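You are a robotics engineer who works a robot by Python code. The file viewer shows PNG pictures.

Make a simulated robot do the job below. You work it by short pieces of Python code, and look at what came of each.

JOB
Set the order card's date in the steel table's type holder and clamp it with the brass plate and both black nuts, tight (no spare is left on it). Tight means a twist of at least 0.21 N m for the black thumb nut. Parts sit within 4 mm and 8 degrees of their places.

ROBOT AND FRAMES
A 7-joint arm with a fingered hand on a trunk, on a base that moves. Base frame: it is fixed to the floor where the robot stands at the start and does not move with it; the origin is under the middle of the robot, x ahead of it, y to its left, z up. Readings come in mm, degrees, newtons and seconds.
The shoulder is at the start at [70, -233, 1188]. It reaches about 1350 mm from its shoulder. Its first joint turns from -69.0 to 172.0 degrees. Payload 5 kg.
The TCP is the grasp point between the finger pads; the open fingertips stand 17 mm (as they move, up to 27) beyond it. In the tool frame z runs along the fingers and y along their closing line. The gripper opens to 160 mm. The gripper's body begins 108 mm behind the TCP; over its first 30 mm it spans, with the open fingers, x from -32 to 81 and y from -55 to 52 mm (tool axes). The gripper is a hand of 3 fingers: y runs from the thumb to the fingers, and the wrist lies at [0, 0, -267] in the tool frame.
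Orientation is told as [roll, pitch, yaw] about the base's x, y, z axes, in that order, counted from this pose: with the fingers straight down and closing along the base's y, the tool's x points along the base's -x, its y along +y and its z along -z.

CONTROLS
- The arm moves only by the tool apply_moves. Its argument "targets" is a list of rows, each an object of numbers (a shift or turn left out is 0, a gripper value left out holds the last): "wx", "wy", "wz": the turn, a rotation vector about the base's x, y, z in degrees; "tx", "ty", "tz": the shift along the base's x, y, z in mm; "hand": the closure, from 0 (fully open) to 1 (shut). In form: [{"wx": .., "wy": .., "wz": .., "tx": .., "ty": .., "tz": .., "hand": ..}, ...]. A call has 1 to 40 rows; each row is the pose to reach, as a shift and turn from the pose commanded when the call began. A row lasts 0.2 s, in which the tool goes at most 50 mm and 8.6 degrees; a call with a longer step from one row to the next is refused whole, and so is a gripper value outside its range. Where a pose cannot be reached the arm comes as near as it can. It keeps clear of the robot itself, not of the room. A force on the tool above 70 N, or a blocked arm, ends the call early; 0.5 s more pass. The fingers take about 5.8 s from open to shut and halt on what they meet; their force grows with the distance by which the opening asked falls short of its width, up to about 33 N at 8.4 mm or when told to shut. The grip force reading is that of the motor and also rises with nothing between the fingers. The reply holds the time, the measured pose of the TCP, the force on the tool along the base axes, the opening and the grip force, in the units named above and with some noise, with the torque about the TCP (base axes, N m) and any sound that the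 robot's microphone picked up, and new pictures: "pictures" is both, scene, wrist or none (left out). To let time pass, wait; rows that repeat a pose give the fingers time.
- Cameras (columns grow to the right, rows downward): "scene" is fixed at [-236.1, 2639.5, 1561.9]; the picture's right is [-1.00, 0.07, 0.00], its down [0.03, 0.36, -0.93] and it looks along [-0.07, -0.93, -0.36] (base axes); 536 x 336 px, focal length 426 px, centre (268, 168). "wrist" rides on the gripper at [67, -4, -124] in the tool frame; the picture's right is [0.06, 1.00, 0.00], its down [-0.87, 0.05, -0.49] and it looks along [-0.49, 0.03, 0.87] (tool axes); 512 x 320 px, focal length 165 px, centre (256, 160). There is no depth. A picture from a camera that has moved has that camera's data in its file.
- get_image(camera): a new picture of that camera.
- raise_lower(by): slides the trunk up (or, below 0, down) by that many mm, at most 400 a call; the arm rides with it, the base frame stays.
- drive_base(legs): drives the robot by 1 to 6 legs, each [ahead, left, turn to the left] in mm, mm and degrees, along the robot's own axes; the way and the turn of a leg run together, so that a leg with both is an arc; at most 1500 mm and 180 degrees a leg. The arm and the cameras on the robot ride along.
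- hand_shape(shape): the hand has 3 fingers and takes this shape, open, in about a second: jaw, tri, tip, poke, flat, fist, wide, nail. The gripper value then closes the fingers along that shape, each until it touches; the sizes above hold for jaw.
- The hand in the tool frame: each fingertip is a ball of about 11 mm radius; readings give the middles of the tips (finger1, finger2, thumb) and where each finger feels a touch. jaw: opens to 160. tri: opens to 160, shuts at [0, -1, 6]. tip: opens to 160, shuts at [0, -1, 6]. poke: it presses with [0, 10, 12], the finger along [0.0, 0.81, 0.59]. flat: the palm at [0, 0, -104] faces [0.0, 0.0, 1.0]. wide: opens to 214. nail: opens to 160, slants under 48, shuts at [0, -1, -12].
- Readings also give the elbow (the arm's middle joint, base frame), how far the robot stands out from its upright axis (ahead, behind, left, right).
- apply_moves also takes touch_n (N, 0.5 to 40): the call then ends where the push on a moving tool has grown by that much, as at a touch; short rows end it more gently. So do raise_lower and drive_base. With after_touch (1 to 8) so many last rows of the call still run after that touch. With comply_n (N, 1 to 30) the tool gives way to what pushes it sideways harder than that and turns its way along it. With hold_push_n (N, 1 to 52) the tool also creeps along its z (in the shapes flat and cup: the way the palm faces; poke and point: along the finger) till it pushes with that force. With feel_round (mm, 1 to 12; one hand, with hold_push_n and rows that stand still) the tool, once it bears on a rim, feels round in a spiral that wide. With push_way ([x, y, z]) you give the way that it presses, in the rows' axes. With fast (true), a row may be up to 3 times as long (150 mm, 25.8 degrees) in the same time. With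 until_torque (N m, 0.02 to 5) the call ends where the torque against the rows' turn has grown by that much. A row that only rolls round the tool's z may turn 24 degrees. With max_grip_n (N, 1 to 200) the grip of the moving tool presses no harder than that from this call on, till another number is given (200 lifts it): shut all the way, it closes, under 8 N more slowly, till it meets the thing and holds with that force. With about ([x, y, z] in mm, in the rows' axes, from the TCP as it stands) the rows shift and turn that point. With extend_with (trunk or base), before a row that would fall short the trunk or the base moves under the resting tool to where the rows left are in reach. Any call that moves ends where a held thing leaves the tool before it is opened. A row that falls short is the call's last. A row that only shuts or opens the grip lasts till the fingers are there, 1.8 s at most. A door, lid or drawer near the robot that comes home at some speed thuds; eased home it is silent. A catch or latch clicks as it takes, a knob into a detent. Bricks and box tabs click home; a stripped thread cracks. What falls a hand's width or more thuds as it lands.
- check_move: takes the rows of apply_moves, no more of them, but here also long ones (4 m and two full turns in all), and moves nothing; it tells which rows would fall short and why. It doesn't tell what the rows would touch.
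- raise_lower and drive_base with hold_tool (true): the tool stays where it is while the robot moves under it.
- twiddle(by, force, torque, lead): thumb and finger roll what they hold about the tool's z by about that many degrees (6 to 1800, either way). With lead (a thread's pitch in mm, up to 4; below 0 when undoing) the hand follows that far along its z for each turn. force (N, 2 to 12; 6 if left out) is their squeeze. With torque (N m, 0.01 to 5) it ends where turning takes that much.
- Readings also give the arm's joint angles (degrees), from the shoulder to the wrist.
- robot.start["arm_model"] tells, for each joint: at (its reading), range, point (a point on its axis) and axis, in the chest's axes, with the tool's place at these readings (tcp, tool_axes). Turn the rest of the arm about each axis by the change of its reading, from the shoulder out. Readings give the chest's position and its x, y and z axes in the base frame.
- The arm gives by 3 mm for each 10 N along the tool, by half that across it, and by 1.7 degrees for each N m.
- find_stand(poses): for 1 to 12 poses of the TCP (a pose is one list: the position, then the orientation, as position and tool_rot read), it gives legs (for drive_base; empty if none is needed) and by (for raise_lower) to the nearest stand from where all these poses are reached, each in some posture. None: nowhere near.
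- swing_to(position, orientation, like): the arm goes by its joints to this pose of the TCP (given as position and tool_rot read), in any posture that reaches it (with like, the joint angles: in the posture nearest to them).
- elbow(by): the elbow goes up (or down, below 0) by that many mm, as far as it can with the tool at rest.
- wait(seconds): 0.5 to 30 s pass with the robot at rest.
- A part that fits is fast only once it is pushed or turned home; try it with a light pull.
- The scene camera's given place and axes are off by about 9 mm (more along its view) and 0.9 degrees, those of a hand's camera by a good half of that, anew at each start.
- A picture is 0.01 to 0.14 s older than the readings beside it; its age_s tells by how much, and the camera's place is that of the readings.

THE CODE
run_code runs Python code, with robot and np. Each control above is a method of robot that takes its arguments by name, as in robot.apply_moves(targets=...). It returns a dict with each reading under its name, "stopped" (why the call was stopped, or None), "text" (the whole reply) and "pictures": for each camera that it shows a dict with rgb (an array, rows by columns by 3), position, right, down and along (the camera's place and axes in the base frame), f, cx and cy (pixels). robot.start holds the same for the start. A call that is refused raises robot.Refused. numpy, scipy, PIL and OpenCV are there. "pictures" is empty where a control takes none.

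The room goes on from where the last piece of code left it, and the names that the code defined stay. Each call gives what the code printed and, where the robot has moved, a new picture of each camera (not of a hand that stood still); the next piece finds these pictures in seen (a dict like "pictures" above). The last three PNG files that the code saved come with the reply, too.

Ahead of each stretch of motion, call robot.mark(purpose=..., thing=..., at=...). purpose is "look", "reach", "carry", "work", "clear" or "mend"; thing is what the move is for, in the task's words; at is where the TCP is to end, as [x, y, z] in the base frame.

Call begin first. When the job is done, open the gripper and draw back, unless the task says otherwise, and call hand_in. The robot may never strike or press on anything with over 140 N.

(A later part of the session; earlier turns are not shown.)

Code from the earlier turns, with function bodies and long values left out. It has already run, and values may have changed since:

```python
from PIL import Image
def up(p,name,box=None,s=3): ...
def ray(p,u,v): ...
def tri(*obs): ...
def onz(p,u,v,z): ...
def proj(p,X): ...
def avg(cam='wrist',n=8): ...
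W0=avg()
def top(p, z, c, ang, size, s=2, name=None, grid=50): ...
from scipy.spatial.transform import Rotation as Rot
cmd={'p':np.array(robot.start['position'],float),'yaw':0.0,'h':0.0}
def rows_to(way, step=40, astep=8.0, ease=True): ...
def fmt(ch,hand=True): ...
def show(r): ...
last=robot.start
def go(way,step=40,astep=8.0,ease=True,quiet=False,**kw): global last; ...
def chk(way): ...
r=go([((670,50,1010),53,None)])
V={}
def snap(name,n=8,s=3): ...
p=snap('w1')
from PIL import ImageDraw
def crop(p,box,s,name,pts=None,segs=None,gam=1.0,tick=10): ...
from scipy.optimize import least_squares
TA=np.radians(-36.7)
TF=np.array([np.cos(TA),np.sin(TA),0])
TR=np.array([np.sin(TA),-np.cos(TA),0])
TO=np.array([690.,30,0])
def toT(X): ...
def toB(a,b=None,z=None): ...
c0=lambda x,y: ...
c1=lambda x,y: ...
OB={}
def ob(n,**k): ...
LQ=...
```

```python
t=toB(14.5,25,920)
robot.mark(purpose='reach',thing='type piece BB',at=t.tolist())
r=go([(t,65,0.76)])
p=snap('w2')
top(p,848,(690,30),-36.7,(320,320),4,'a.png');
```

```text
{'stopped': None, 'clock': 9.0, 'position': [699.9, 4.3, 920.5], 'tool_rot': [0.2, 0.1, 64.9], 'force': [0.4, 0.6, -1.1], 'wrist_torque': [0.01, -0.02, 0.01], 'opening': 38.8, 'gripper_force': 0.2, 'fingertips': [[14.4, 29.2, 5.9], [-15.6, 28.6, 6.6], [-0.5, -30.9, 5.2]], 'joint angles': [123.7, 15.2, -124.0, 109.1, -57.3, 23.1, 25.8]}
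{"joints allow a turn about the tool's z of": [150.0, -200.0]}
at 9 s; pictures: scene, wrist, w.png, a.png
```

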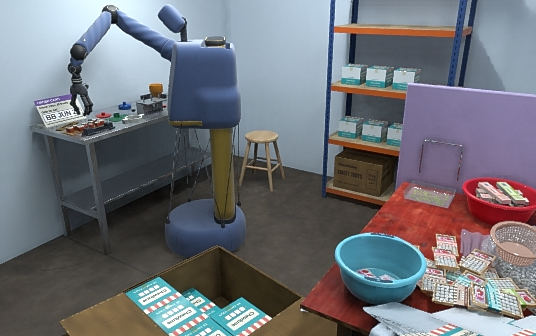

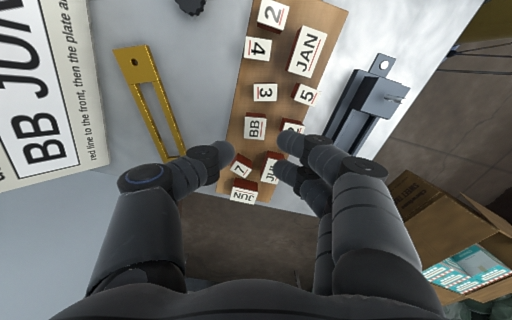

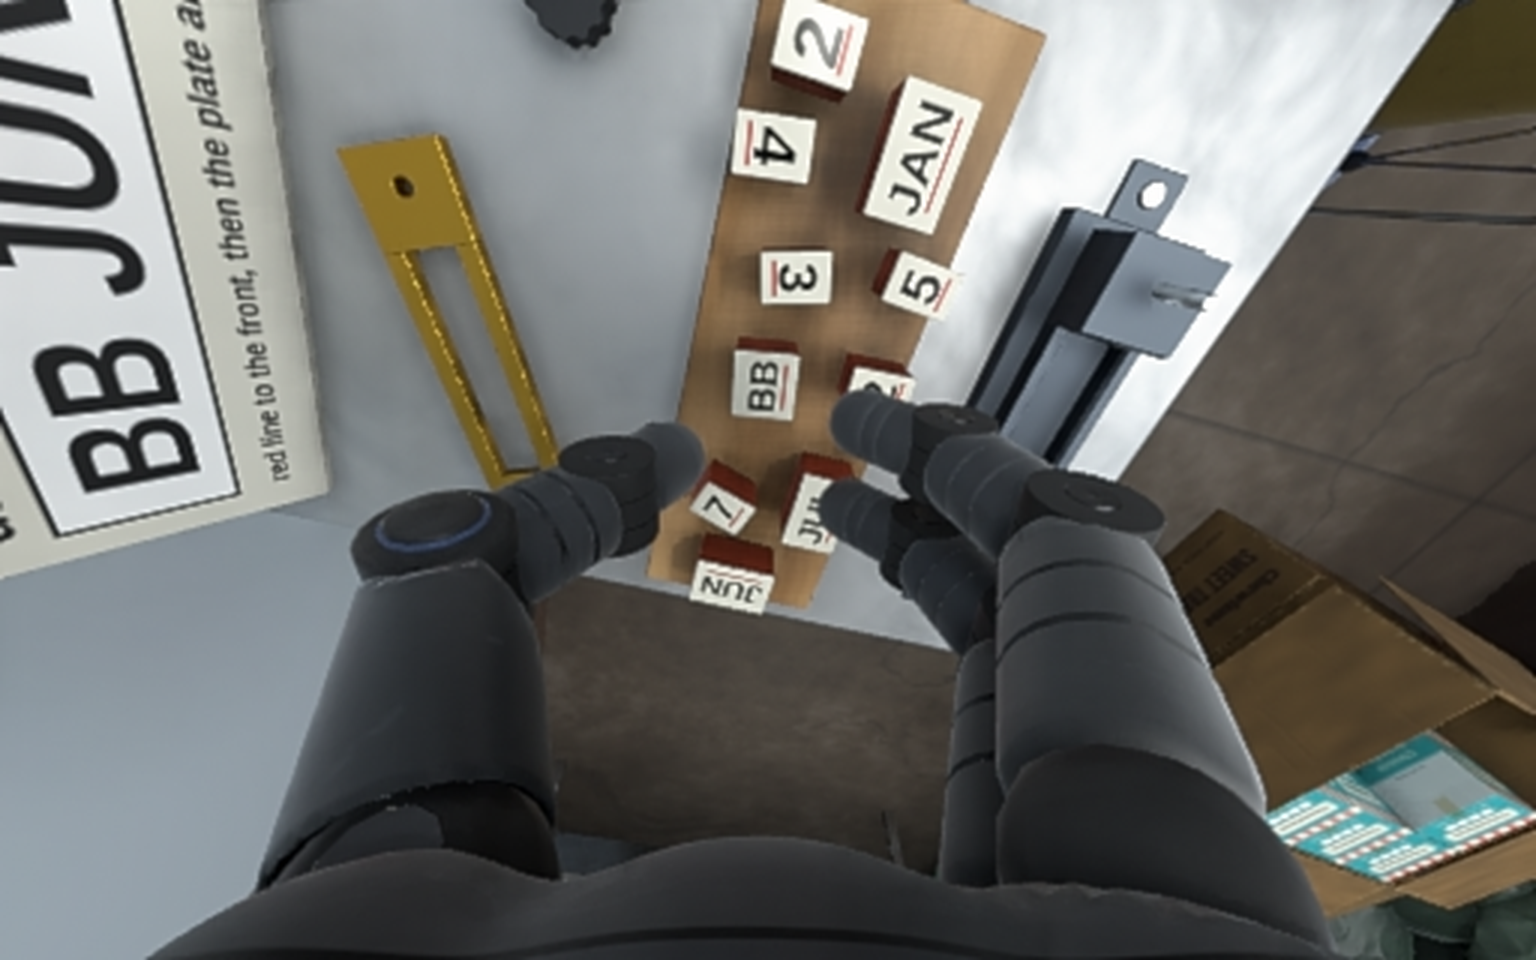

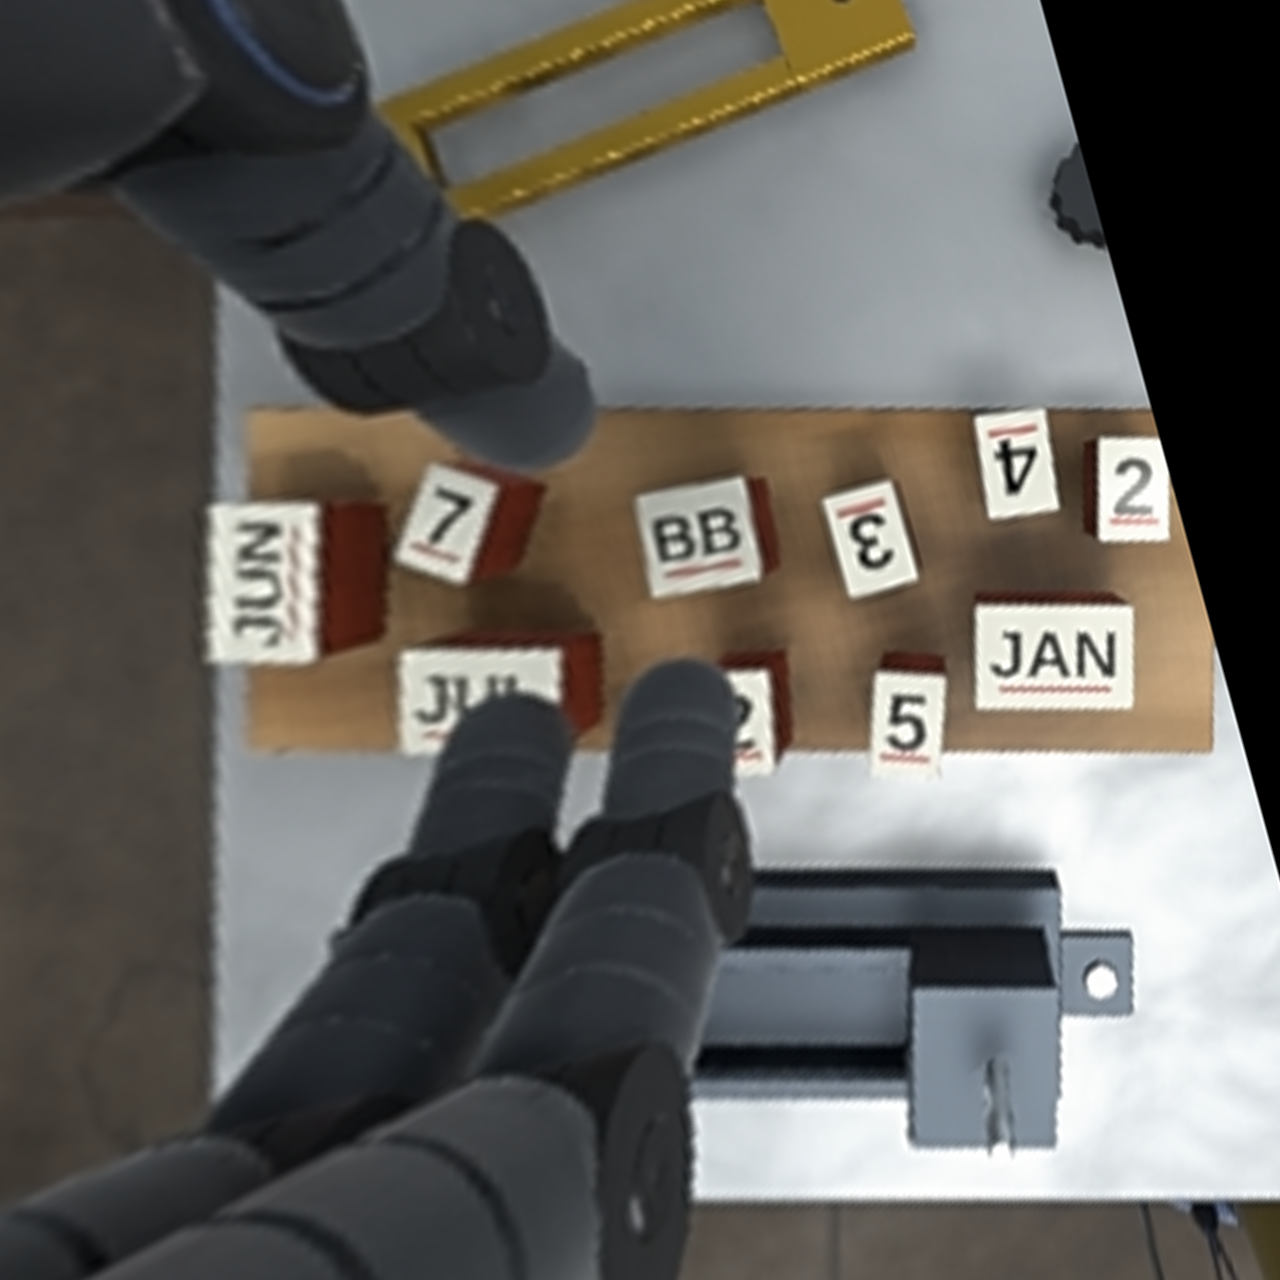

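```python
crop(V['w2'],(300,40,420,165),10,'a.png',gam=0.7)
p=V['w2']
def Rtool(rot): return Rot.from_euler('xyz',rot,degrees=True).as_matrix()@np.diag([-1,1,-1.])
tips=[proj(p,p['tcp']+Rtool(p['rot'])@t) for t in p['tips']]
crop(V['w2'],(205,0,355,215),7,'b.png',pts=tips,gam=0.8)
for v in V:
    p=V[v];R=Rtool(p['rot']);print(R.T@(p['position']-p['tcp']),(R.T@p['right']).round(4)*100,(R.T@p['along']).round(4)*100)
```

```text
[  66.3   -3.3 -123.8] [ 6.22 99.8  -0.04] [-49.11   3.11  87.06]
[  66.99   -2.64 -124.24] [ 6.03 99.82  0.25] [-48.88   2.73  87.2 ]
[  66.25   -4.99 -123.6 ] [ 6.34 99.79  0.29] [-48.87   2.85  87.21]
at 9 s; pictures: a.png, b.png
```

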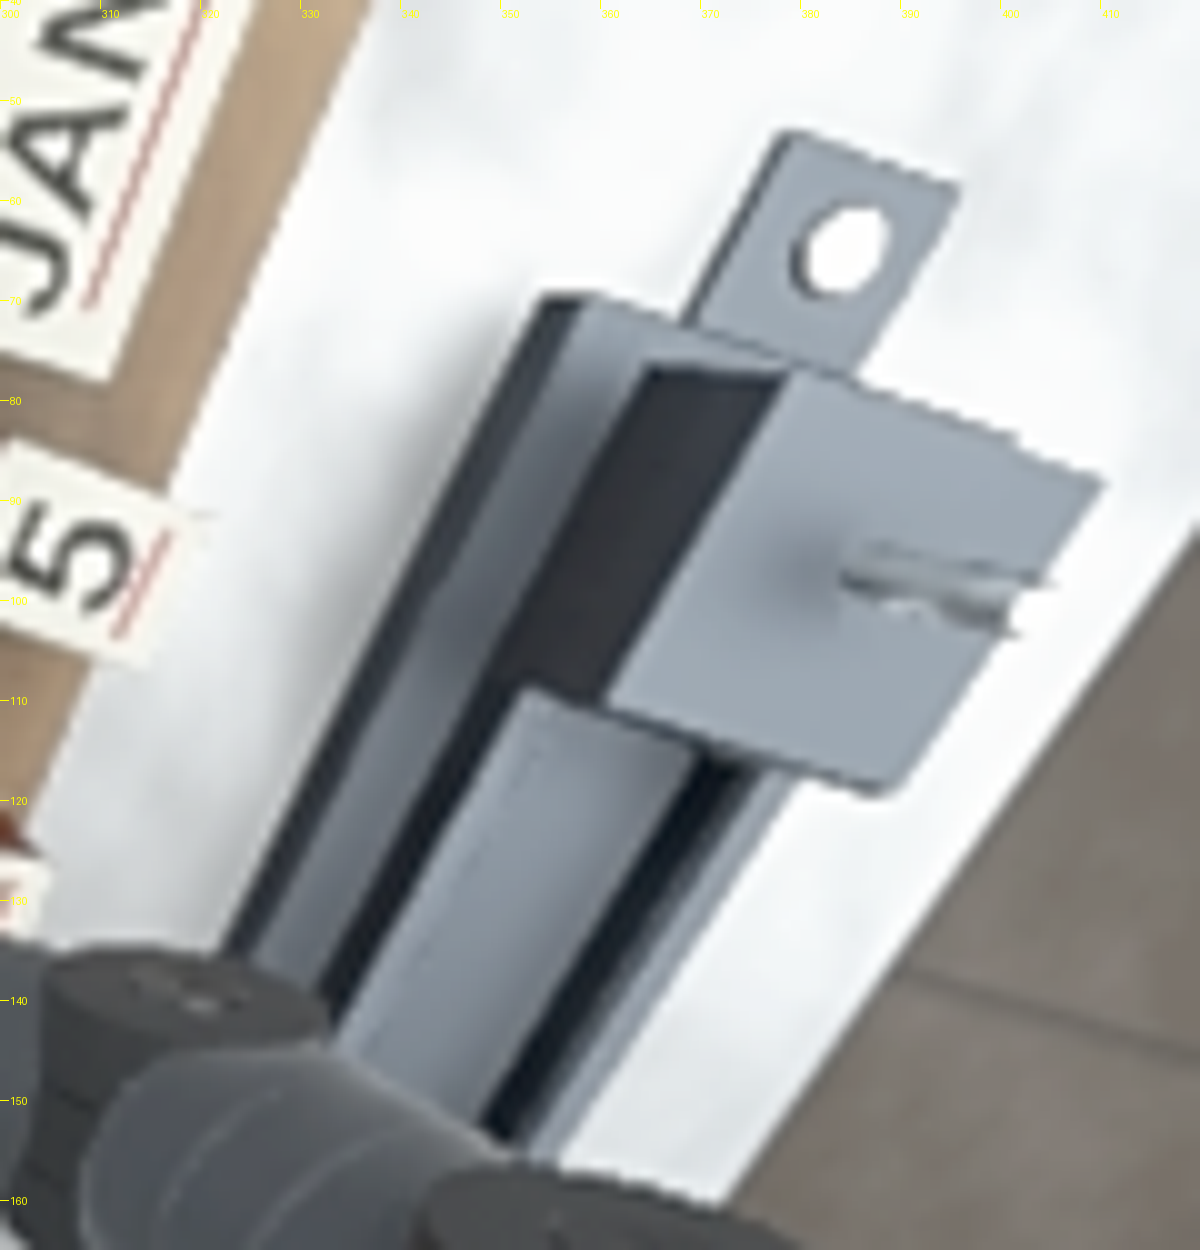

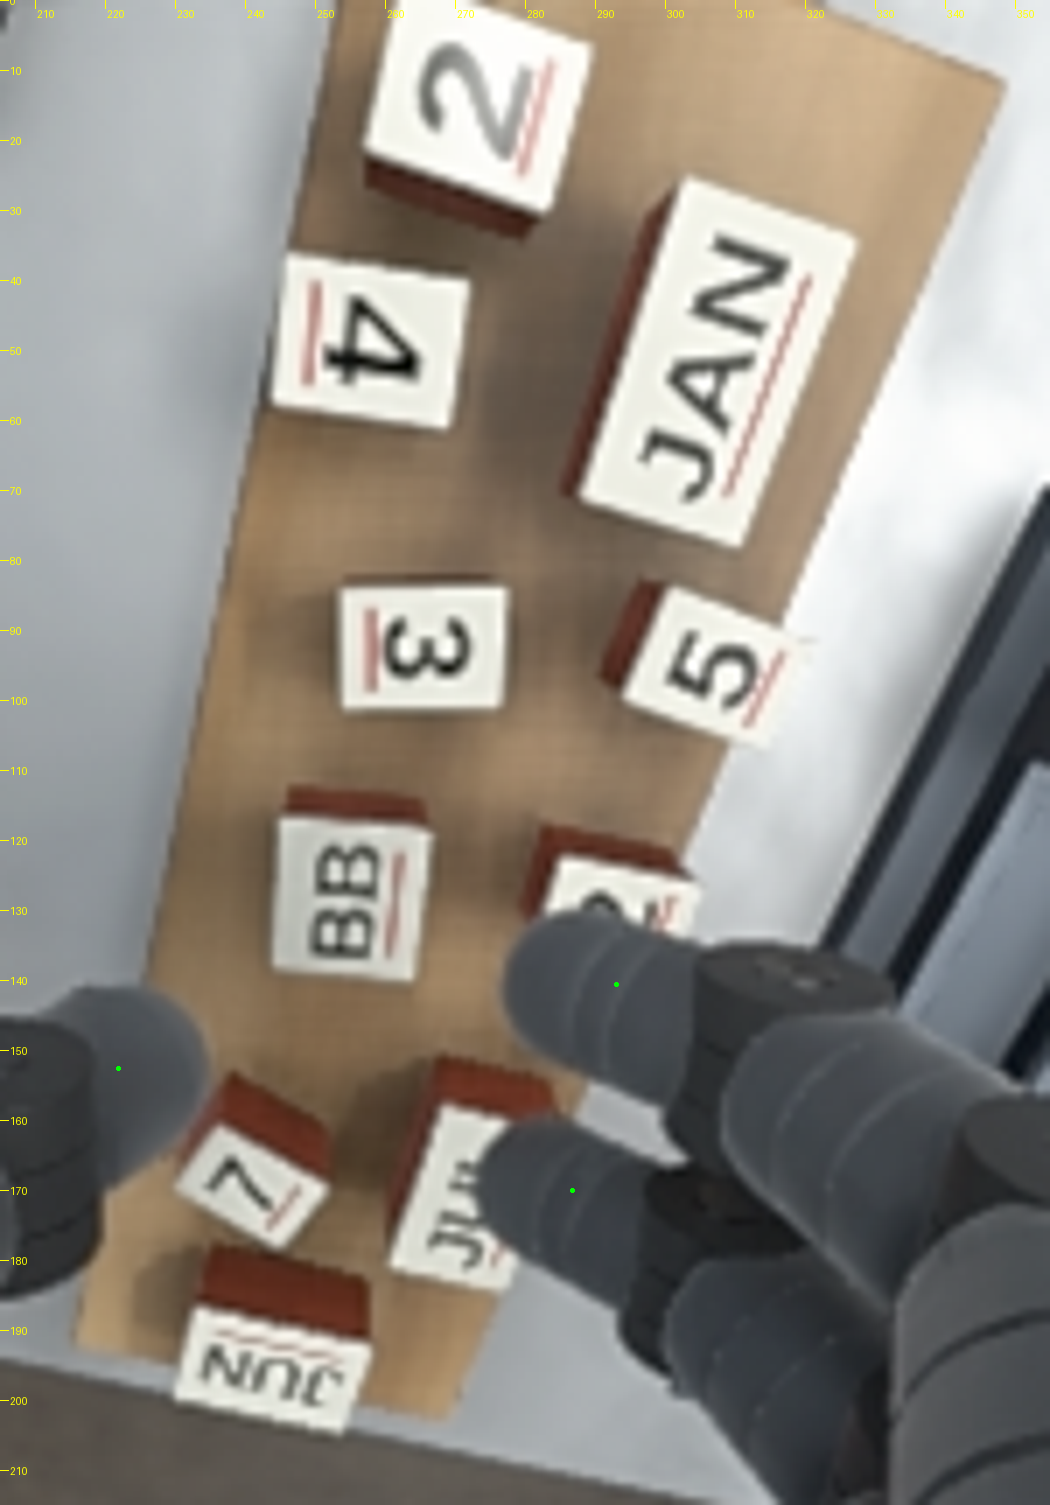

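```python
print(np.array([robot.get_image(camera='wrist')['pictures']['wrist']['position'] for i in range(4)]))
from scipy.ndimage import map_coordinates
c2=lambda x,y:(205+x/7,y/7); c2h=lambda x,y:(300+x/10,40+y/10)
ob('trayFL',w2=c2(452,1421));ob('trayBL',w2=c2(73,1349))
ob('trayFR',w0=c0(171,240),w2=c2(1006,82))
ob('screwR',w2=c2h(845,250));ob('studRtop',w2=c2h(1030,605));ob('studRbot',w2=c2h(862,568))
ob('blkR_BL',w2=c2h(603,703));ob('blkR_FL',w2=c2h(888,799));ob('blkR_BR',w2=c2h(793,368));ob('tabR_FR',w2=c2h(964,189))
ob('blkR_FR',w1=c1(1105,297),w2=c2h(1110,482))
PC={'JAN':[103.8,-4.9,0,40],'5':[66.7,-22.1,-2,18],'2':[23.8,-21.5,3,18],'BB':[14.5,25,11,28],'JUL':[-40.3,-15.8,0,40],'JUN':[-95.1,14.1,90,40],'3':[57.9,24.3,15,18],'4':[94.5,43.8,8,18],'7':[-47,26,-22,18]}
def rect(a,b,th,w,d,z):
    c,s=np.cos(np.radians(th)),np.sin(np.radians(th))
    return np.array([[a+c*x*w/2-s*y*d/2,b+s*x*w/2+c*y*d/2,z] for x,y in ((-1,-1),(1,-1),(1,1),(-1,1))])
HE=np.zeros(6)
def cal(p,he=None,dv=None):
    he=HE if he is None else he
    if dv is not None: he=he+dv
    R=np.array([p['right'],p['down'],p['along']]).T;u,_,vt=np.linalg.svd(R);R=u@vt
    R2=R@Rot.from_rotvec(he[:3],degrees=True).as_matrix()
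    q=dict(p);q['position']=p['position']+R@he[3:];q['right'],q['down'],q['along']=R2.T;return q
def edgepts(p,A,B,sign=0,rng=2.5,ch=None,minc=8,marg=2.0,mask=None):
    # A,B pixel ends; normal n = left of A->B rotated; sign: +1 if brighter toward +n
    g=p['rgb'].astype(float);g=g.mean(2) if ch is None else g@np.array(ch)
    L=np.linalg.norm(B-A)
    if L<2*marg+1: return np.zeros((0,2))
    t=(B-A)/L;n=np.array([-t[1],t[0]]);out=[]
    ss=np.arange(-rng-1,rng+1.01,0.125)
    for l in np.linspace(marg,L-marg,max(2,int((L-2*marg)/1.2))):
        c=A+t*l
        if not(3<c[0]<509 and 3<c[1]<317): continue
        if mask is not None and mask[int(c[1]),int(c[0])]: continue
        q=c+ss[:,None]*n
        v=map_coordinates(g,[q[:,1]-.5,q[:,0]-.5],order=1,mode='nearest')
        d=v[8:]-v[:-8];s2=ss[4:-4]
        dd=d*sign if sign else np.abs(d)
        i=np.argmax(dd)
        if dd[i]<minc or i<3 or i>len(dd)-4: continue
        lo=i
        while lo>0 and dd[lo-1]>0.5*dd[i]: lo-=1
        hi=i
        while hi<len(dd)-1 and dd[hi+1]>0.5*dd[i]: hi+=1
        w=dd[lo:hi+1]-0.5*dd[i];out.append(c+n*(w@s2[lo:hi+1])/w.sum())
    return np.array(out).reshape(-1,2)
def ldist(A,B,Q):
    t=(B-A)/np.linalg.norm(B-A);return (Q-A)@np.array([-t[1],t[0]])
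VIS={'w0':['JAN','5','2','BB','JUL','JUN','3','4'],'w1':list(PC),'w2':['JAN','5','BB','JUN','3','4','7']}
ZT=848.;DV={}
def BA(VIS,iters=3,rng0=4,sr=0.05,st=0.3):
    global HE,ZT,PTS
    names=list(PC);pn=[n for n in OB if len(OB[n])>1];vs=list(VIS)
    for it in range(iters):
        E=[]
        for v in vs:
            q=cal(V[v],dv=DV.get(v))
            for n in VIS[v]:
                a,b,th,w=PC[n];U=proj(q,toB(rect(a,b,th,w,26,ZT)))
                for i in range(4):
                    Q=edgepts(V[v],U[i],U[(i+1)%4],-1,rng0 if it==0 else 1.5,ch=[0,0.3,0.7],minc=15)
                    if len(Q): E.append((v,n,i,Q))
        if it==0 and rng0==0: E=[]
        X0=[toT(tri(*[(cal(V[v]),*OB[n][v]) for v in OB[n]])[0]) for n in pn]
        x0=np.r_[HE,ZT,0,0,np.ravel([PC[n][:3] for n in names]),np.ravel(X0),np.zeros(6*len(vs))]
        def un(x):
            k=9+3*len(names);return x[9:k].reshape(-1,3),x[k:k+3*len(pn)].reshape(-1,3),x[k+3*len(pn):].reshape(-1,6)
        def res(x,parts=False):
            pc,X,dv=un(x);C={v:cal(V[v],x[:6],dv[i]) for i,v in enumerate(vs)};r1=[];r2=[]
            RB={n:toB(rect(*pc[i],PC[n][3]+x[7],26+x[7],x[6])) for i,n in enumerate(names)}
            UU={(v,n):proj(C[v],RB[n]) for v in vs for n in VIS[v]}
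            for v,n,i,Q in E:
                U=UU[v,n];r1.append((ldist(U[i],U[(i+1)%4],Q)-x[8])/0.5)
            for j,n in enumerate(pn):
                for v in OB[n]: r2.append((proj(C[v],toB(X[j]))-OB[n][v])/0.4)
            r3=np.r_[x[:3]/0.4,x[3:6]/3.5,x[7]/0.3,x[8]/0.3,(dv[:,:3]/sr).ravel(),(dv[:,3:]/st).ravel(),(x-x0)[6:9+3*len(names)]/50]
            r1=np.concatenate(r1) if r1 else np.zeros(1);r2=np.concatenate(r2)
            return (r1,r2,r3) if parts else np.r_[r1,r2,r3]
        s=least_squares(res,x0,loss='soft_l1');x=s.x;pc,X,dv=un(x)
        HE=x[:6];ZT=x[6]
        for i,n in enumerate(names): PC[n][:3]=pc[i].tolist()
        for i,v in enumerate(vs): DV[v]=dv[i]
        r1,r2,r3=res(x,True);print(it,x[:9],'rms',r1.std()*.5,r2.std()*.4,len(r1))
    print('sd',np.sqrt(np.diag(np.linalg.inv(s.jac.T@s.jac)))[:12])
    PTS=dict(zip(pn,X))
for n,q in LQ.items():
    print(n,np.mean([toT(onz(V['w1'],*u,848)) for u in q['w1']],0))
BA(VIS,4,2.5)
for n in PC: print(n,np.array(PC[n]))
for n in PTS: print(n,PTS[n])
print(DV)
```

```text
[[ 676.8  -57.8 1044.2]
 [ 676.8  -57.8 1044.2]
 [ 676.8  -57.8 1044.2]
 [ 676.8  -57.8 1044.2]]
JAN [104.01  -4.92 848.  ]
5 [ 67.11 -22.35 848.  ]
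2 [ 24.03 -21.69 848.  ]
BB [ 14.74  24.77 848.  ]
JUL [-39.96 -16.13 848.  ]
JUN [-94.06  13.45 848.  ]
3 [ 57.78  24.67 848.  ]
4 [ 94.59  43.56 848.  ]
7 [-48.37  28.33 848.  ]
0 [  0.04  -0.14  -0.19   1.63  -4.57  -1.64 843.92  -0.65   0.37] rms 0.1334399597937943 0.2031125032422228 929
1 [  0.05  -0.14  -0.19   1.65  -4.54  -1.6  843.88  -0.64   0.37] rms 0.13303080766453337 0.20318421595893696 911
2 [  0.05  -0.14  -0.19   1.65  -4.53  -1.6  843.88  -0.64   0.37] rms 0.13301211777006158 0.20318928677342077 911
3 [  0.05  -0.14  -0.19   1.65  -4.53  -1.6  843.88  -0.64   0.37] rms 0.13300191177172208 0.2031895251263709 911
sd [0.14 0.21 0.34 2.42 3.03 3.86 4.66 0.19 0.06 1.92 2.58 0.45]
JAN [109.23  -4.53   0.31  40.  ]
5 [ 71.86 -22.03  -3.32  18.  ]
2 [ 28.31 -21.63   3.79  18.  ]
BB [18.69 25.63 10.13 28.  ]
JUL [-36.8  -16.34  -0.01  40.  ]
JUN [-91.85  13.81  89.69  40.  ]
3 [62.42 25.23 15.76 18.  ]
4 [99.6  44.52  8.05 18.  ]
7 [-45.37  29.14 -19.37  18.  ]
tcorner [-136.49 -175.45  808.69]
trayFL [-120.55  -39.72  815.63]
trayBL [-121.89   60.39  816.16]
screwR [ 126.68 -105.02  815.8 ]
screwL [ -88.99 -105.33  817.74]
studRtop [  94.2  -104.43  873.4 ]
studRbot [  94.2  -105.34  847.96]
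studLtop [ -55.88 -104.95  872.52]
studLbot [ -56.83 -105.64  850.4 ]
blkR_BL [ 73.71 -85.65 848.02]
blkR_FL [  73.15 -124.1   848.85]
blkR_BR [109.47 -85.14 848.71]
blkL_BR [-36.83 -84.71 848.62]
blkL_FR [ -37.04 -123.62  847.96]
blkL_FL [ -72.23 -124.36  847.65]
tabR_FR [ 136.33 -116.32  813.01]
trayFR [159.34 -39.08 813.22]
blkR_FR [ 109.45 -125.82  847.72]
{'w0': array([ 0.01,  0.  ,  0.  ,  0.04, -0.02, -0.03]), 'w1': array([-0.02, -0.02, -0.01, -0.19,  0.04,  0.13]), 'w2': array([ 0.01,  0.02,  0.  ,  0.14, -0.04, -0.11])}
at 9 s; pictures: none, as the robot has not moved
```

```python
def Rcam(p):
    R=np.array([p['right'],p['down'],p['along']]).T;u,_,vt=np.linalg.svd(R);return u@vt
def mount():
    global MR,MT
    MR=Rot.from_matrix([Rtool(p['rot']).T@Rcam(p) for p in V.values()]).mean().as_matrix()
    ts=np.array([(Rcam(p)@MR.T).T@(p['position']-p['tcp']) for p in V.values()]);MT=ts.mean(0);return ts
print(mount(),MT)
def tool(p):
    R=Rcam(p)@MR.T;return p['position']-R@MT,R
def circ(q,C,r,n=40):
    d=C-q['position'];D=np.linalg.norm(d);d/=D;e1=np.cross(d,q['down']);e1/=np.linalg.norm(e1);e2=np.cross(d,e1);t=np.tan(np.arcsin(r/D))
    A=np.linspace(0,2*np.pi,n,endpoint=False)
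    return proj(q,q['position']+d+t*(np.cos(A)[:,None]*e1+np.sin(A)[:,None]*e2))
def tipcirc(v,rs=(10,10,11)):
    p=V[v];o,R=tool(p);return np.vstack([circ(cal(p),o+R@t,r) for t,r in zip(p['tips'],rs)])
crop(V['w2'],(200,120,320,195),11,'a.png',pts=tipcirc('w2'),gam=0.6)
crop(V['w1'],(120,120,190,180),10,'t1.png',pts=tipcirc('w1'),gam=0.6)
crop(V['w1'],(320,125,390,185),10,'t2.png',pts=tipcirc('w1'),gam=0.6)
def hcat(names,out):
    Image.fromarray(np.hstack([np.array(Image.open(n)) for n in names])).save(out)
    import os
    for n in names: os.remove(n)
hcat(['t1.png','t2.png'],'b.png')
```

```text
[[  66.09   -3.01 -123.92]
 [  67.09   -2.87 -124.18]
 [  66.37   -5.06 -123.54]] [  66.51   -3.64 -123.88]
at 9 s; pictures: a.png, b.png
```

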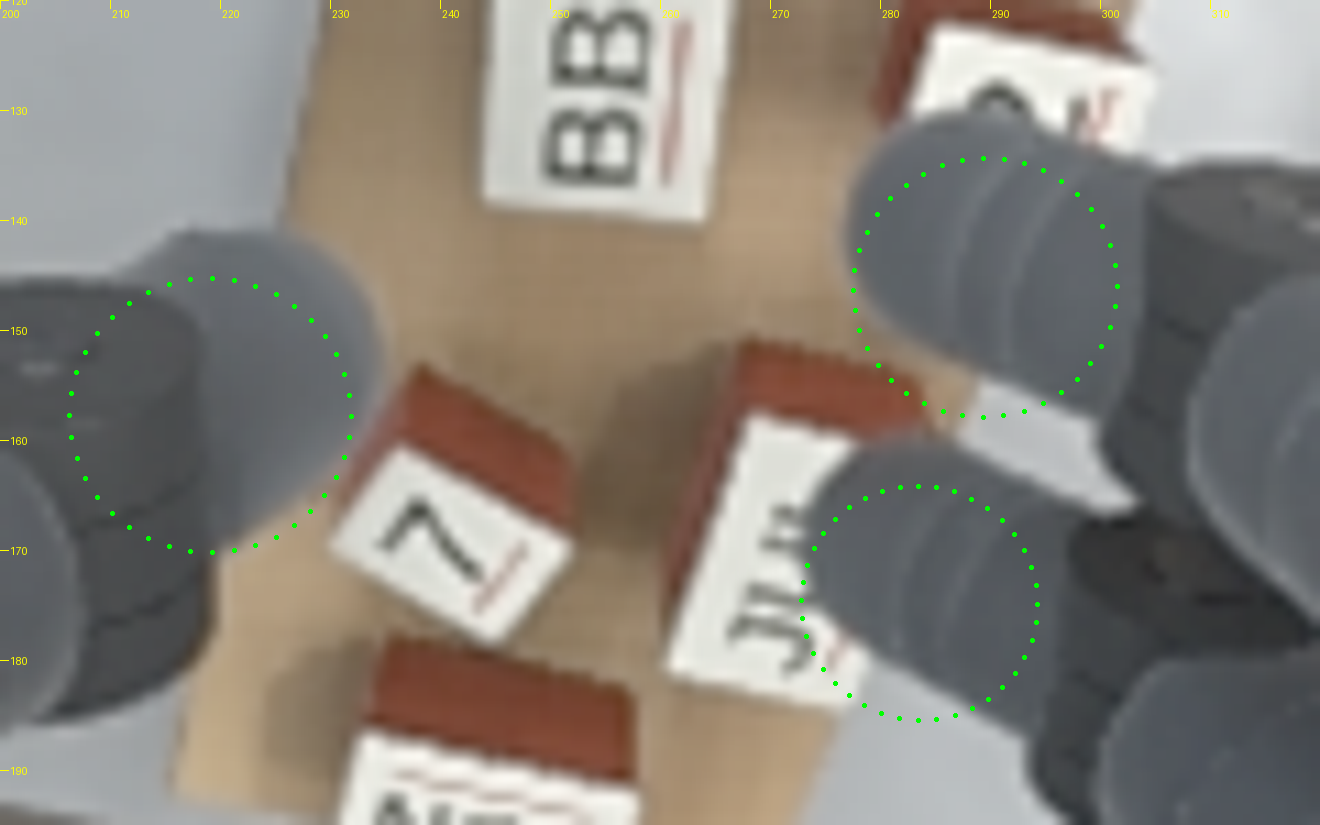

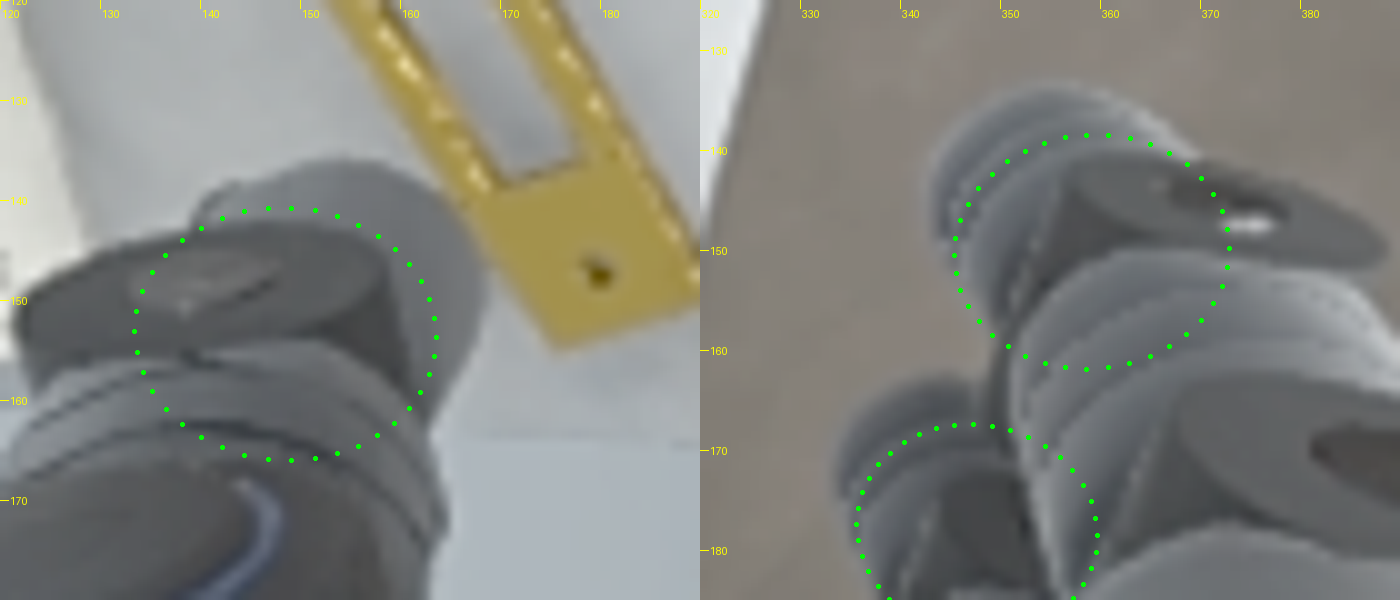

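```python
SIL=[]
def sil(v,i,pts,o,s): SIL.append((v,i,np.array(pts)/s+o))
sil('w2',2,[(200,229),(260,230),(320,253),(360,292),(384,350),(372,410),(345,460)],(200,120),11)
sil('w2',0,[(985,110),(920,120),(870,160),(843,225),(852,290),(890,335)],(200,120),11)
sil('w2',1,[(915,432),(850,445),(815,480),(795,545),(815,600),(850,635)],(200,120),11)
sil('w1',2,[(320,164),(360,158),(420,175),(465,215),(488,270),(478,330)],(120,120),10)
sil('w1',0,[(1100,92),(1050,83),(990,105),(945,150),(928,195),(938,240)],(250,125),10)
sil('w1',1,[(945,375),(890,392),(850,430),(836,475)],(250,125),10)
def silres(he,rs):
    out=[]
    for v,i,Q in SIL:
        p=V[v];o,R=tool(p);q=cal(p,he);C=o+R@p['tips'][i]-q['position']
        for u in Q:
            d=ray(q,*u)[1];out.append(np.linalg.norm(C-d*(C@d))-rs[i//2])
    return np.array(out)
s=least_squares(lambda x:np.r_[silres(x[:6],x[6:])/0.4,(x[:3]-HE[:3])/0.2,x[3:6]/4,(x[6:]-[10,11])/0.5],np.r_[np.zeros(6),10,11])
print(s.x,np.sqrt(np.diag(np.linalg.inv(s.jac.T@s.jac))));print(silres(s.x[:6],s.x[6:]))
```

```text
[ 0.09 -0.4  -0.2   1.52  0.08 -7.33 10.47 11.66] [0.19 0.16 0.11 0.54 0.54 0.38 0.18 0.2 ]
[-0.18 -0.44 -0.22  0.08  0.48  0.09  0.35 -0.26  0.2   0.4   0.53  0.5   0.04 -0.28  0.37  0.37  0.42 -0.15 -0.52 -0.46  0.21  0.49  0.31  0.07 -0.34 -0.23
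  0.41  0.22 -0.01 -0.06 -0.57 -0.29 -0.41 -0.29 -0.09]
at 9 s; pictures: none, as the robot has not moved
```

```python
import inspect
def BA(VIS,iters=2,rng0=2.5,sr=0.05,st=0.3,ssil=1.5):
    global HE,ZT,PTS
    names=list(PC);pn=[n for n in OB if len(OB[n])>1];vs=list(VIS)
    for it in range(iters):
        E=[]
        for v in vs:
            q=cal(V[v],dv=DV.get(v))
            for n in VIS[v]:
                a,b,th,w=PC[n];U=proj(q,toB(rect(a,b,th,w,26,ZT)))
                for i in range(4):
                    Q=edgepts(V[v],U[i],U[(i+1)%4],-1,rng0 if it==0 else 1.5,ch=[0,0.3,0.7],minc=15)
                    if len(Q): E.append((v,n,i,Q))
        X0=[toT(tri(*[(cal(V[v]),*OB[n][v]) for v in OB[n]])[0]) for n in pn]
        x0=np.r_[HE,ZT,0,0,np.ravel([PC[n][:3] for n in names]),np.ravel(X0),np.zeros(6*len(vs))]
        def un(x):
            k=9+3*len(names);return x[9:k].reshape(-1,3),x[k:k+3*len(pn)].reshape(-1,3),x[k+3*len(pn):].reshape(-1,6)
        cache={}
        def res(x,parts=False):
            pc,X,dv=un(x);C={v:cal(V[v],x[:6],dv[i]) for i,v in enumerate(vs)};r1=[];r2=[]
            RB={n:toB(rect(*pc[i],PC[n][3]+x[7],26+x[7],x[6])) for i,n in enumerate(names)}
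            UU={(v,n):proj(C[v],RB[n]) for v in vs for n in VIS[v]}
            for v,n,i,Q in E:
                U=UU[v,n];r1.append((ldist(U[i],U[(i+1)%4],Q)-x[8])/0.5)
            for j,n in enumerate(pn):
                for v in OB[n]: r2.append((proj(C[v],toB(X[j]))-OB[n][v])/0.4)
            k=tuple(x[:6])
            if k not in cache: cache[k]=silres(x[:6],(10.45,11.6))/ssil
            r3=np.r_[x[:3]/0.4,x[3:6]/[3.5,3.5,6],x[7]/0.3,x[8]/0.3,(dv[:,:3]/sr).ravel(),(dv[:,3:]/st).ravel(),(x-x0)[6:9+3*len(names)]/50,cache[k]]
            r1=np.concatenate(r1);r2=np.concatenate(r2)
            return (r1,r2,r3) if parts else np.r_[r1,r2,r3]
        s=least_squares(res,x0,loss='soft_l1');x=s.x;pc,X,dv=un(x)
        HE=x[:6];ZT=x[6]
        for i,n in enumerate(names): PC[n][:3]=pc[i].tolist()
        for i,v in enumerate(vs): DV[v]=dv[i]
        r1,r2,r3=res(x,True);print(it,x[:9],'rms',r1.std()*.5,r2.std()*.4,len(r1))
    print('sd',np.sqrt(np.diag(np.linalg.inv(s.jac.T@s.jac)))[:12])
    PTS=dict(zip(pn,X))
MT=np.array([66.8,-3.8,-123.9])
BA(VIS)
for n in PC: print(n,np.array(PC[n]))
for n in PTS: print(n,PTS[n])
def C(v): return cal(V[v],dv=DV.get(v))
def onb(v,u,b):
    o,d=ray(C(v),*u);t=(b-(o-TO)@TF)/(d@TF);return toT(o+t*d)
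def ona(v,u,a):
    o,d=ray(C(v),*u);t=(a-(o-TO)@TR)/(d@TR);return toT(o+t*d)
def oz(v,u,z): return toT(onz(C(v),*u,z))
bb=PTS['blkR_BL'][1]
print('backwall top',onb('w2',(352.5,108.5),bb),onb('w2',(333,145),bb))
print('block foot',onb('w2',(364.5,76.3),bb),onb('w2',(331.5,138.5),bb))
```

```text
0 [  0.06  -0.05  -0.19   0.63   0.18  -7.39 851.87  -0.69   0.36] rms 0.1342865119595517 0.20193029917378655 911
1 [  0.06  -0.05  -0.19   0.63   0.18  -7.4  851.89  -0.69   0.36] rms 0.13364444493443364 0.20199576021470556 913
sd [0.13 0.1  0.15 0.55 0.53 1.14 1.08 0.18 0.06 0.72 0.68 0.29]
JAN [107.83  -4.     0.35  40.  ]
5 [ 70.57 -21.48  -3.28  18.  ]
2 [ 27.15 -21.1    3.83  18.  ]
BB [17.52 26.02 10.17 28.  ]
JUL [-37.8  -15.86   0.03  40.  ]
JUN [-92.69  14.17  89.69  40.  ]
3 [61.13 25.65 15.8  18.  ]
4 [98.19 44.92  8.1  18.  ]
7 [-46.34  29.48 -19.35  18.  ]
tcorner [-137.1  -174.66  817.05]
trayFL [-121.28  -39.27  823.77]
trayBL [-122.69   60.56  824.18]
screwR [ 125.33 -104.27  824.01]
screwL [ -89.77 -104.68  826.  ]
studRtop [  92.91 -103.61  881.48]
studRbot [  92.92 -104.56  856.1 ]
studLtop [ -56.72 -104.21  880.69]
studLbot [ -57.68 -104.93  858.61]
blkR_BL [ 72.47 -84.93 856.14]
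blkR_FL [  71.93 -123.27  857.02]
blkR_BR [108.13 -84.41 856.81]
blkL_BR [-37.75 -84.05 856.8 ]
blkL_FR [ -37.93 -122.85  856.19]
blkL_FL [ -73.02 -123.61  855.88]
tabR_FR [ 134.96 -115.54  821.23]
trayFR [157.88 -38.48 821.3 ]
blkR_FR [ 108.14 -124.97  855.9 ]
backwall top [ 71.1  -84.93 840.22] [ 20.28 -84.93 841.18]
block foot [107.7  -84.93 829.56] [ 25.47 -84.93 829.69]
at 9 s; pictures: none, as the robot has not moved
```

```python
def Rz(y): return Rtool([0,0,y])
def tcp_for(pt_T,off_tool,yaw): return toB(np.array(pt_T,float))-Rz(yaw)@np.array(off_tool,float)
t=tcp_for([-66,8.2,880],[-0.4,-27,5.2],232.4)
robot.mark(purpose='reach',thing='type piece 7',at=t.tolist())
r=go([(t,232.4,0.808)])
p=snap('w3')
print(mount(),MT)
def tipsT(v):
    o,R=tool(V[v]);return toT(o+V[v]['tips']@R.T)
print(tipsT('w3'),tool(p)[0]-cmd['p'])
def overlay(v,box=(130,0,390,240),s=5,name='a.png',extra=None,gam=0.8):
    q=C(v);pts=[proj(q,toB(rect(*PC[n],26,ZT))) for n in PC]+[proj(q,toB(np.array(list(PTS.values()))))]
    if extra is not None: pts.append(extra)
    crop(V[v],box,s,name,pts=np.vstack(pts),gam=gam)
overlay('w3',(60,0,340,280))
```

```text
{'stopped': None, 'clock': 13.9, 'position': [757.7, 61.3, 885.4], 'tool_rot': [-0.2, -0.2, -127.9], 'force': [0.1, 0.3, 1.2], 'wrist_torque': [-0.03, 0.03, 0.02], 'opening': 30.6, 'gripper_force': 0.1, 'fingertips': [[15.4, 25.7, 7.0], [-15.1, 26.4, 5.7], [0.3, -28.0, 5.2]], 'joint angles': [121.7, 6.5, -129.0, 98.5, -51.2, 26.2, -142.0]}
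{"joints allow a turn about the tool's z of": [320.0, -40.0]}
[[  66.05   -3.09 -123.94]
 [  67.06   -2.96 -124.19]
 [  66.33   -5.14 -123.55]
 [  67.53   -3.84 -124.18]] [  66.74   -3.76 -123.97]
[[-81.24  61.47 878.5 ]
 [-50.74  61.61 879.88]
 [-67.15   7.5  880.48]] [0.46 0.11 0.41]
at 14 s; pictures: scene, wrist, w.png, a.png
```

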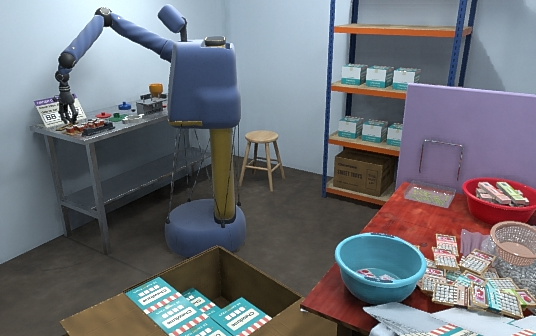

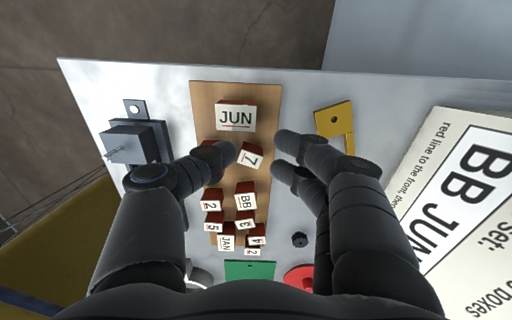

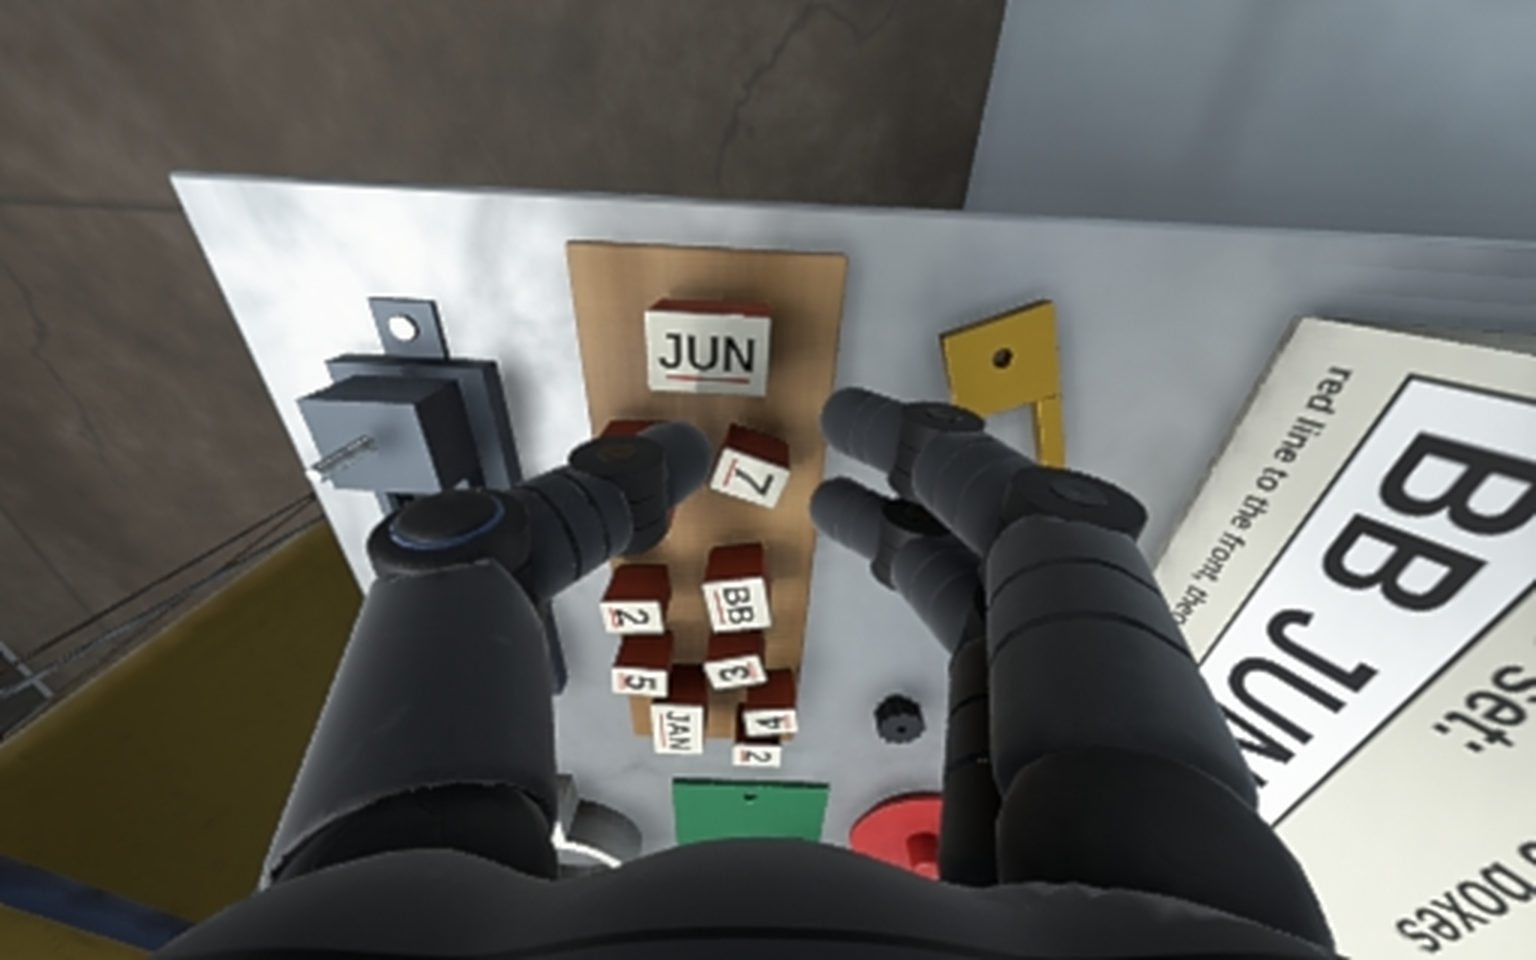

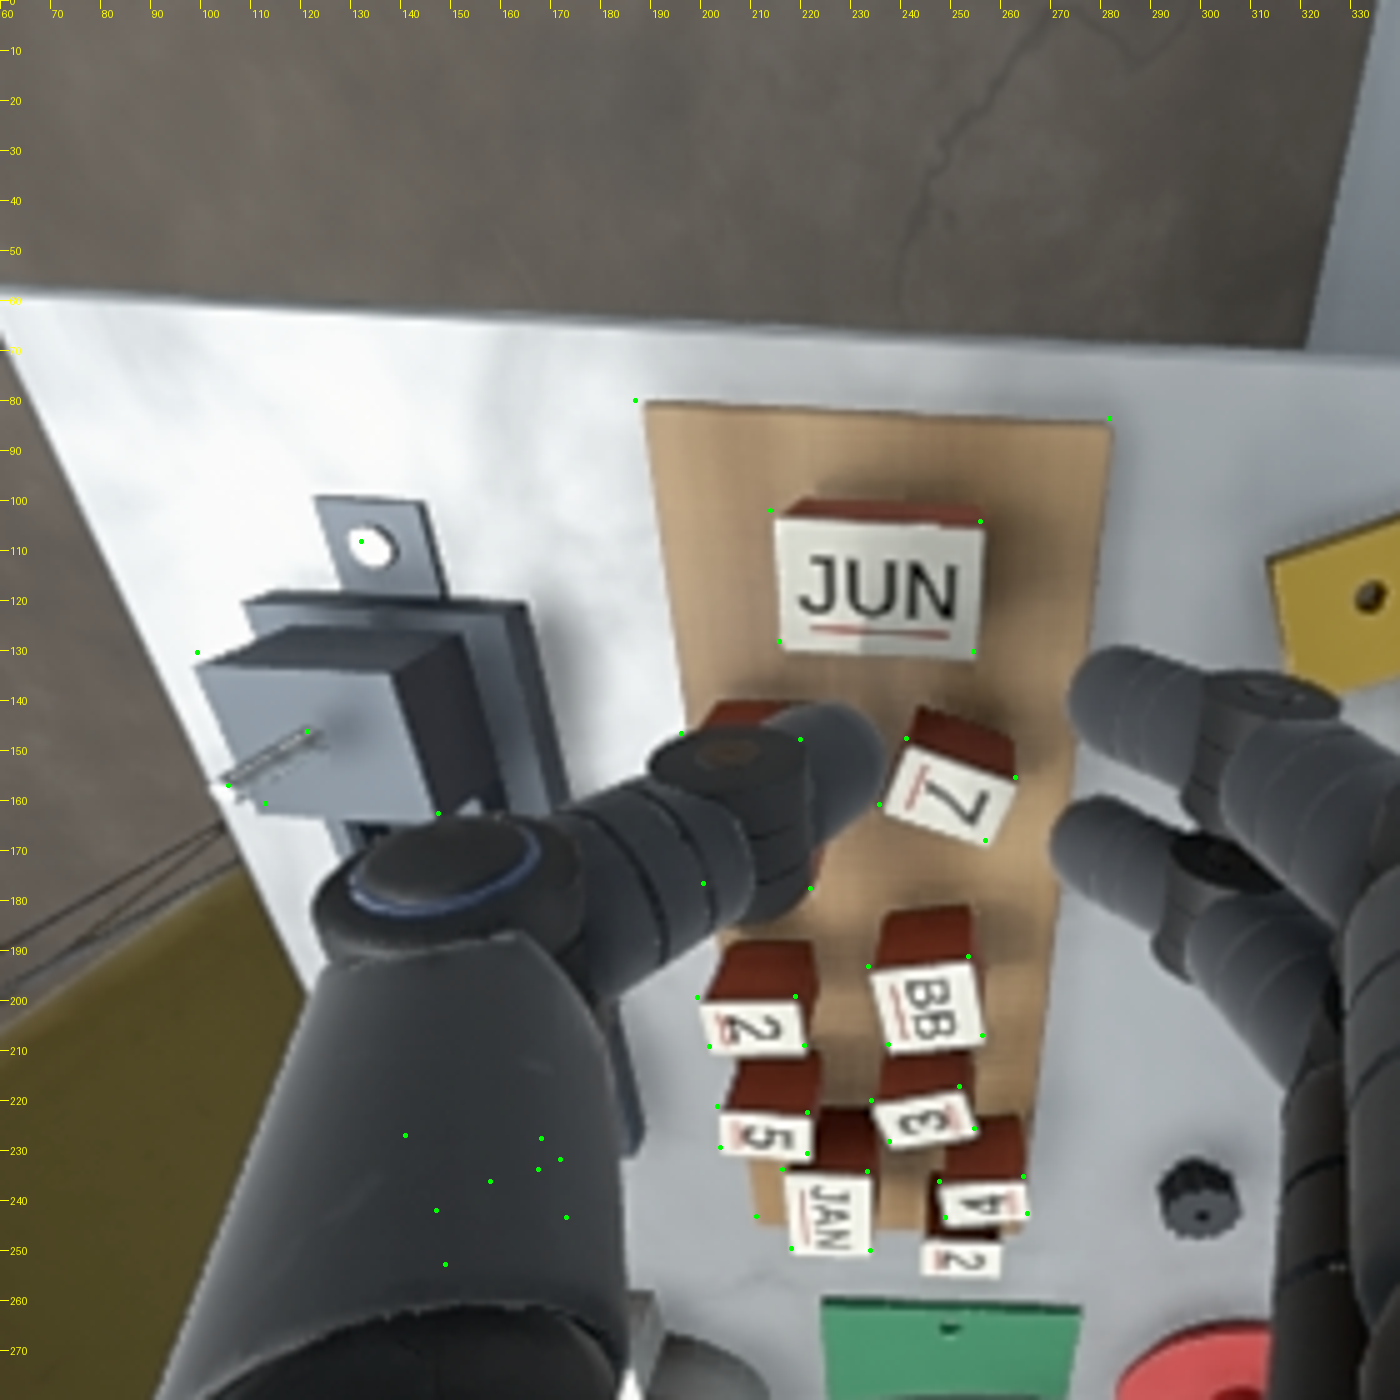

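```python
c3=lambda x,y:(60+x/5,y/5)
ob('trayFL',w3=c3(642,405));ob('trayBL',w3=c3(1114,425));ob('screwL',w3=c3(370,546))
ob('blkL_FL',w3=c3(194,667));ob('blkL_FR',w3=c3(260,812));ob('blkL_BR',w3=c3(441,820));ob('studLbot',w3=c3(318,738));ob('studLtop',w3=c3(227,791))
VIS['w3']=['JUN','7','BB','2','5','3','JAN']
BA(VIS)
for n in PC: print(n,np.array(PC[n]))
for n in PTS: print(n,PTS[n])
print(DV)
```

```text
0 [  0.02  -0.1   -0.24   0.54  -0.05  -7.99 853.18  -0.76   0.37] rms 0.21471499254806803 0.22819028239320174 1231
1 [  0.05  -0.09  -0.26   0.5    0.04  -7.93 853.11  -0.76   0.37] rms 0.13961161845352457 0.2276251343570584 1231
sd [0.09 0.09 0.14 0.41 0.43 0.88 0.88 0.16 0.05 0.49 0.47 0.28]
JAN [108.13  -3.52   0.33  40.  ]
5 [ 70.97 -20.95  -3.45  18.  ]
2 [ 27.75 -20.64   3.93  18.  ]
BB [18.01 26.4  10.22 28.  ]
JUL [-37.22 -15.45   0.07  40.  ]
JUN [-92.17  14.53  89.66  40.  ]
3 [61.52 26.05 15.86 18.  ]
4 [98.5  45.31  8.11 18.  ]
7 [-45.81  29.87 -19.    18.  ]
tcorner [-136.45 -174.13  817.75]
trayFL [-121.08  -38.46  824.2 ]
trayBL [-122.19   61.02  825.34]
screwR [ 125.63 -103.53  825.17]
screwL [ -89.18 -103.87  825.67]
studRtop [  93.33 -103.    882.48]
studRbot [  93.33 -103.92  857.14]
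studLtop [ -56.61 -104.01  881.85]
studLbot [ -56.55 -104.08  858.08]
blkR_BL [ 72.9  -84.34 857.2 ]
blkR_FL [  72.39 -122.64  858.  ]
blkR_BR [108.5  -83.78 857.9 ]
blkL_BR [-37.16 -83.55 857.79]
blkL_FR [ -37.58 -122.62  858.53]
blkL_FL [ -71.66 -123.01  858.64]
tabR_FR [ 135.27 -114.79  822.36]
trayFR [158.08 -37.86 822.58]
blkR_FR [ 108.51 -124.24  856.97]
{'w0': array([-0.01,  0.  , -0.01, -0.01,  0.04,  0.02]), 'w1': array([-0.02, -0.03, -0.  , -0.2 ,  0.04, -0.04]), 'w2': array([ 0.  ,  0.01,  0.02,  0.23,  0.06, -0.69]), 'w3': array([ 0.05,  0.01, -0.02, -0.04, -0.41,  0.41])}
at 14 s; pictures: none, as the robot has not moved
```

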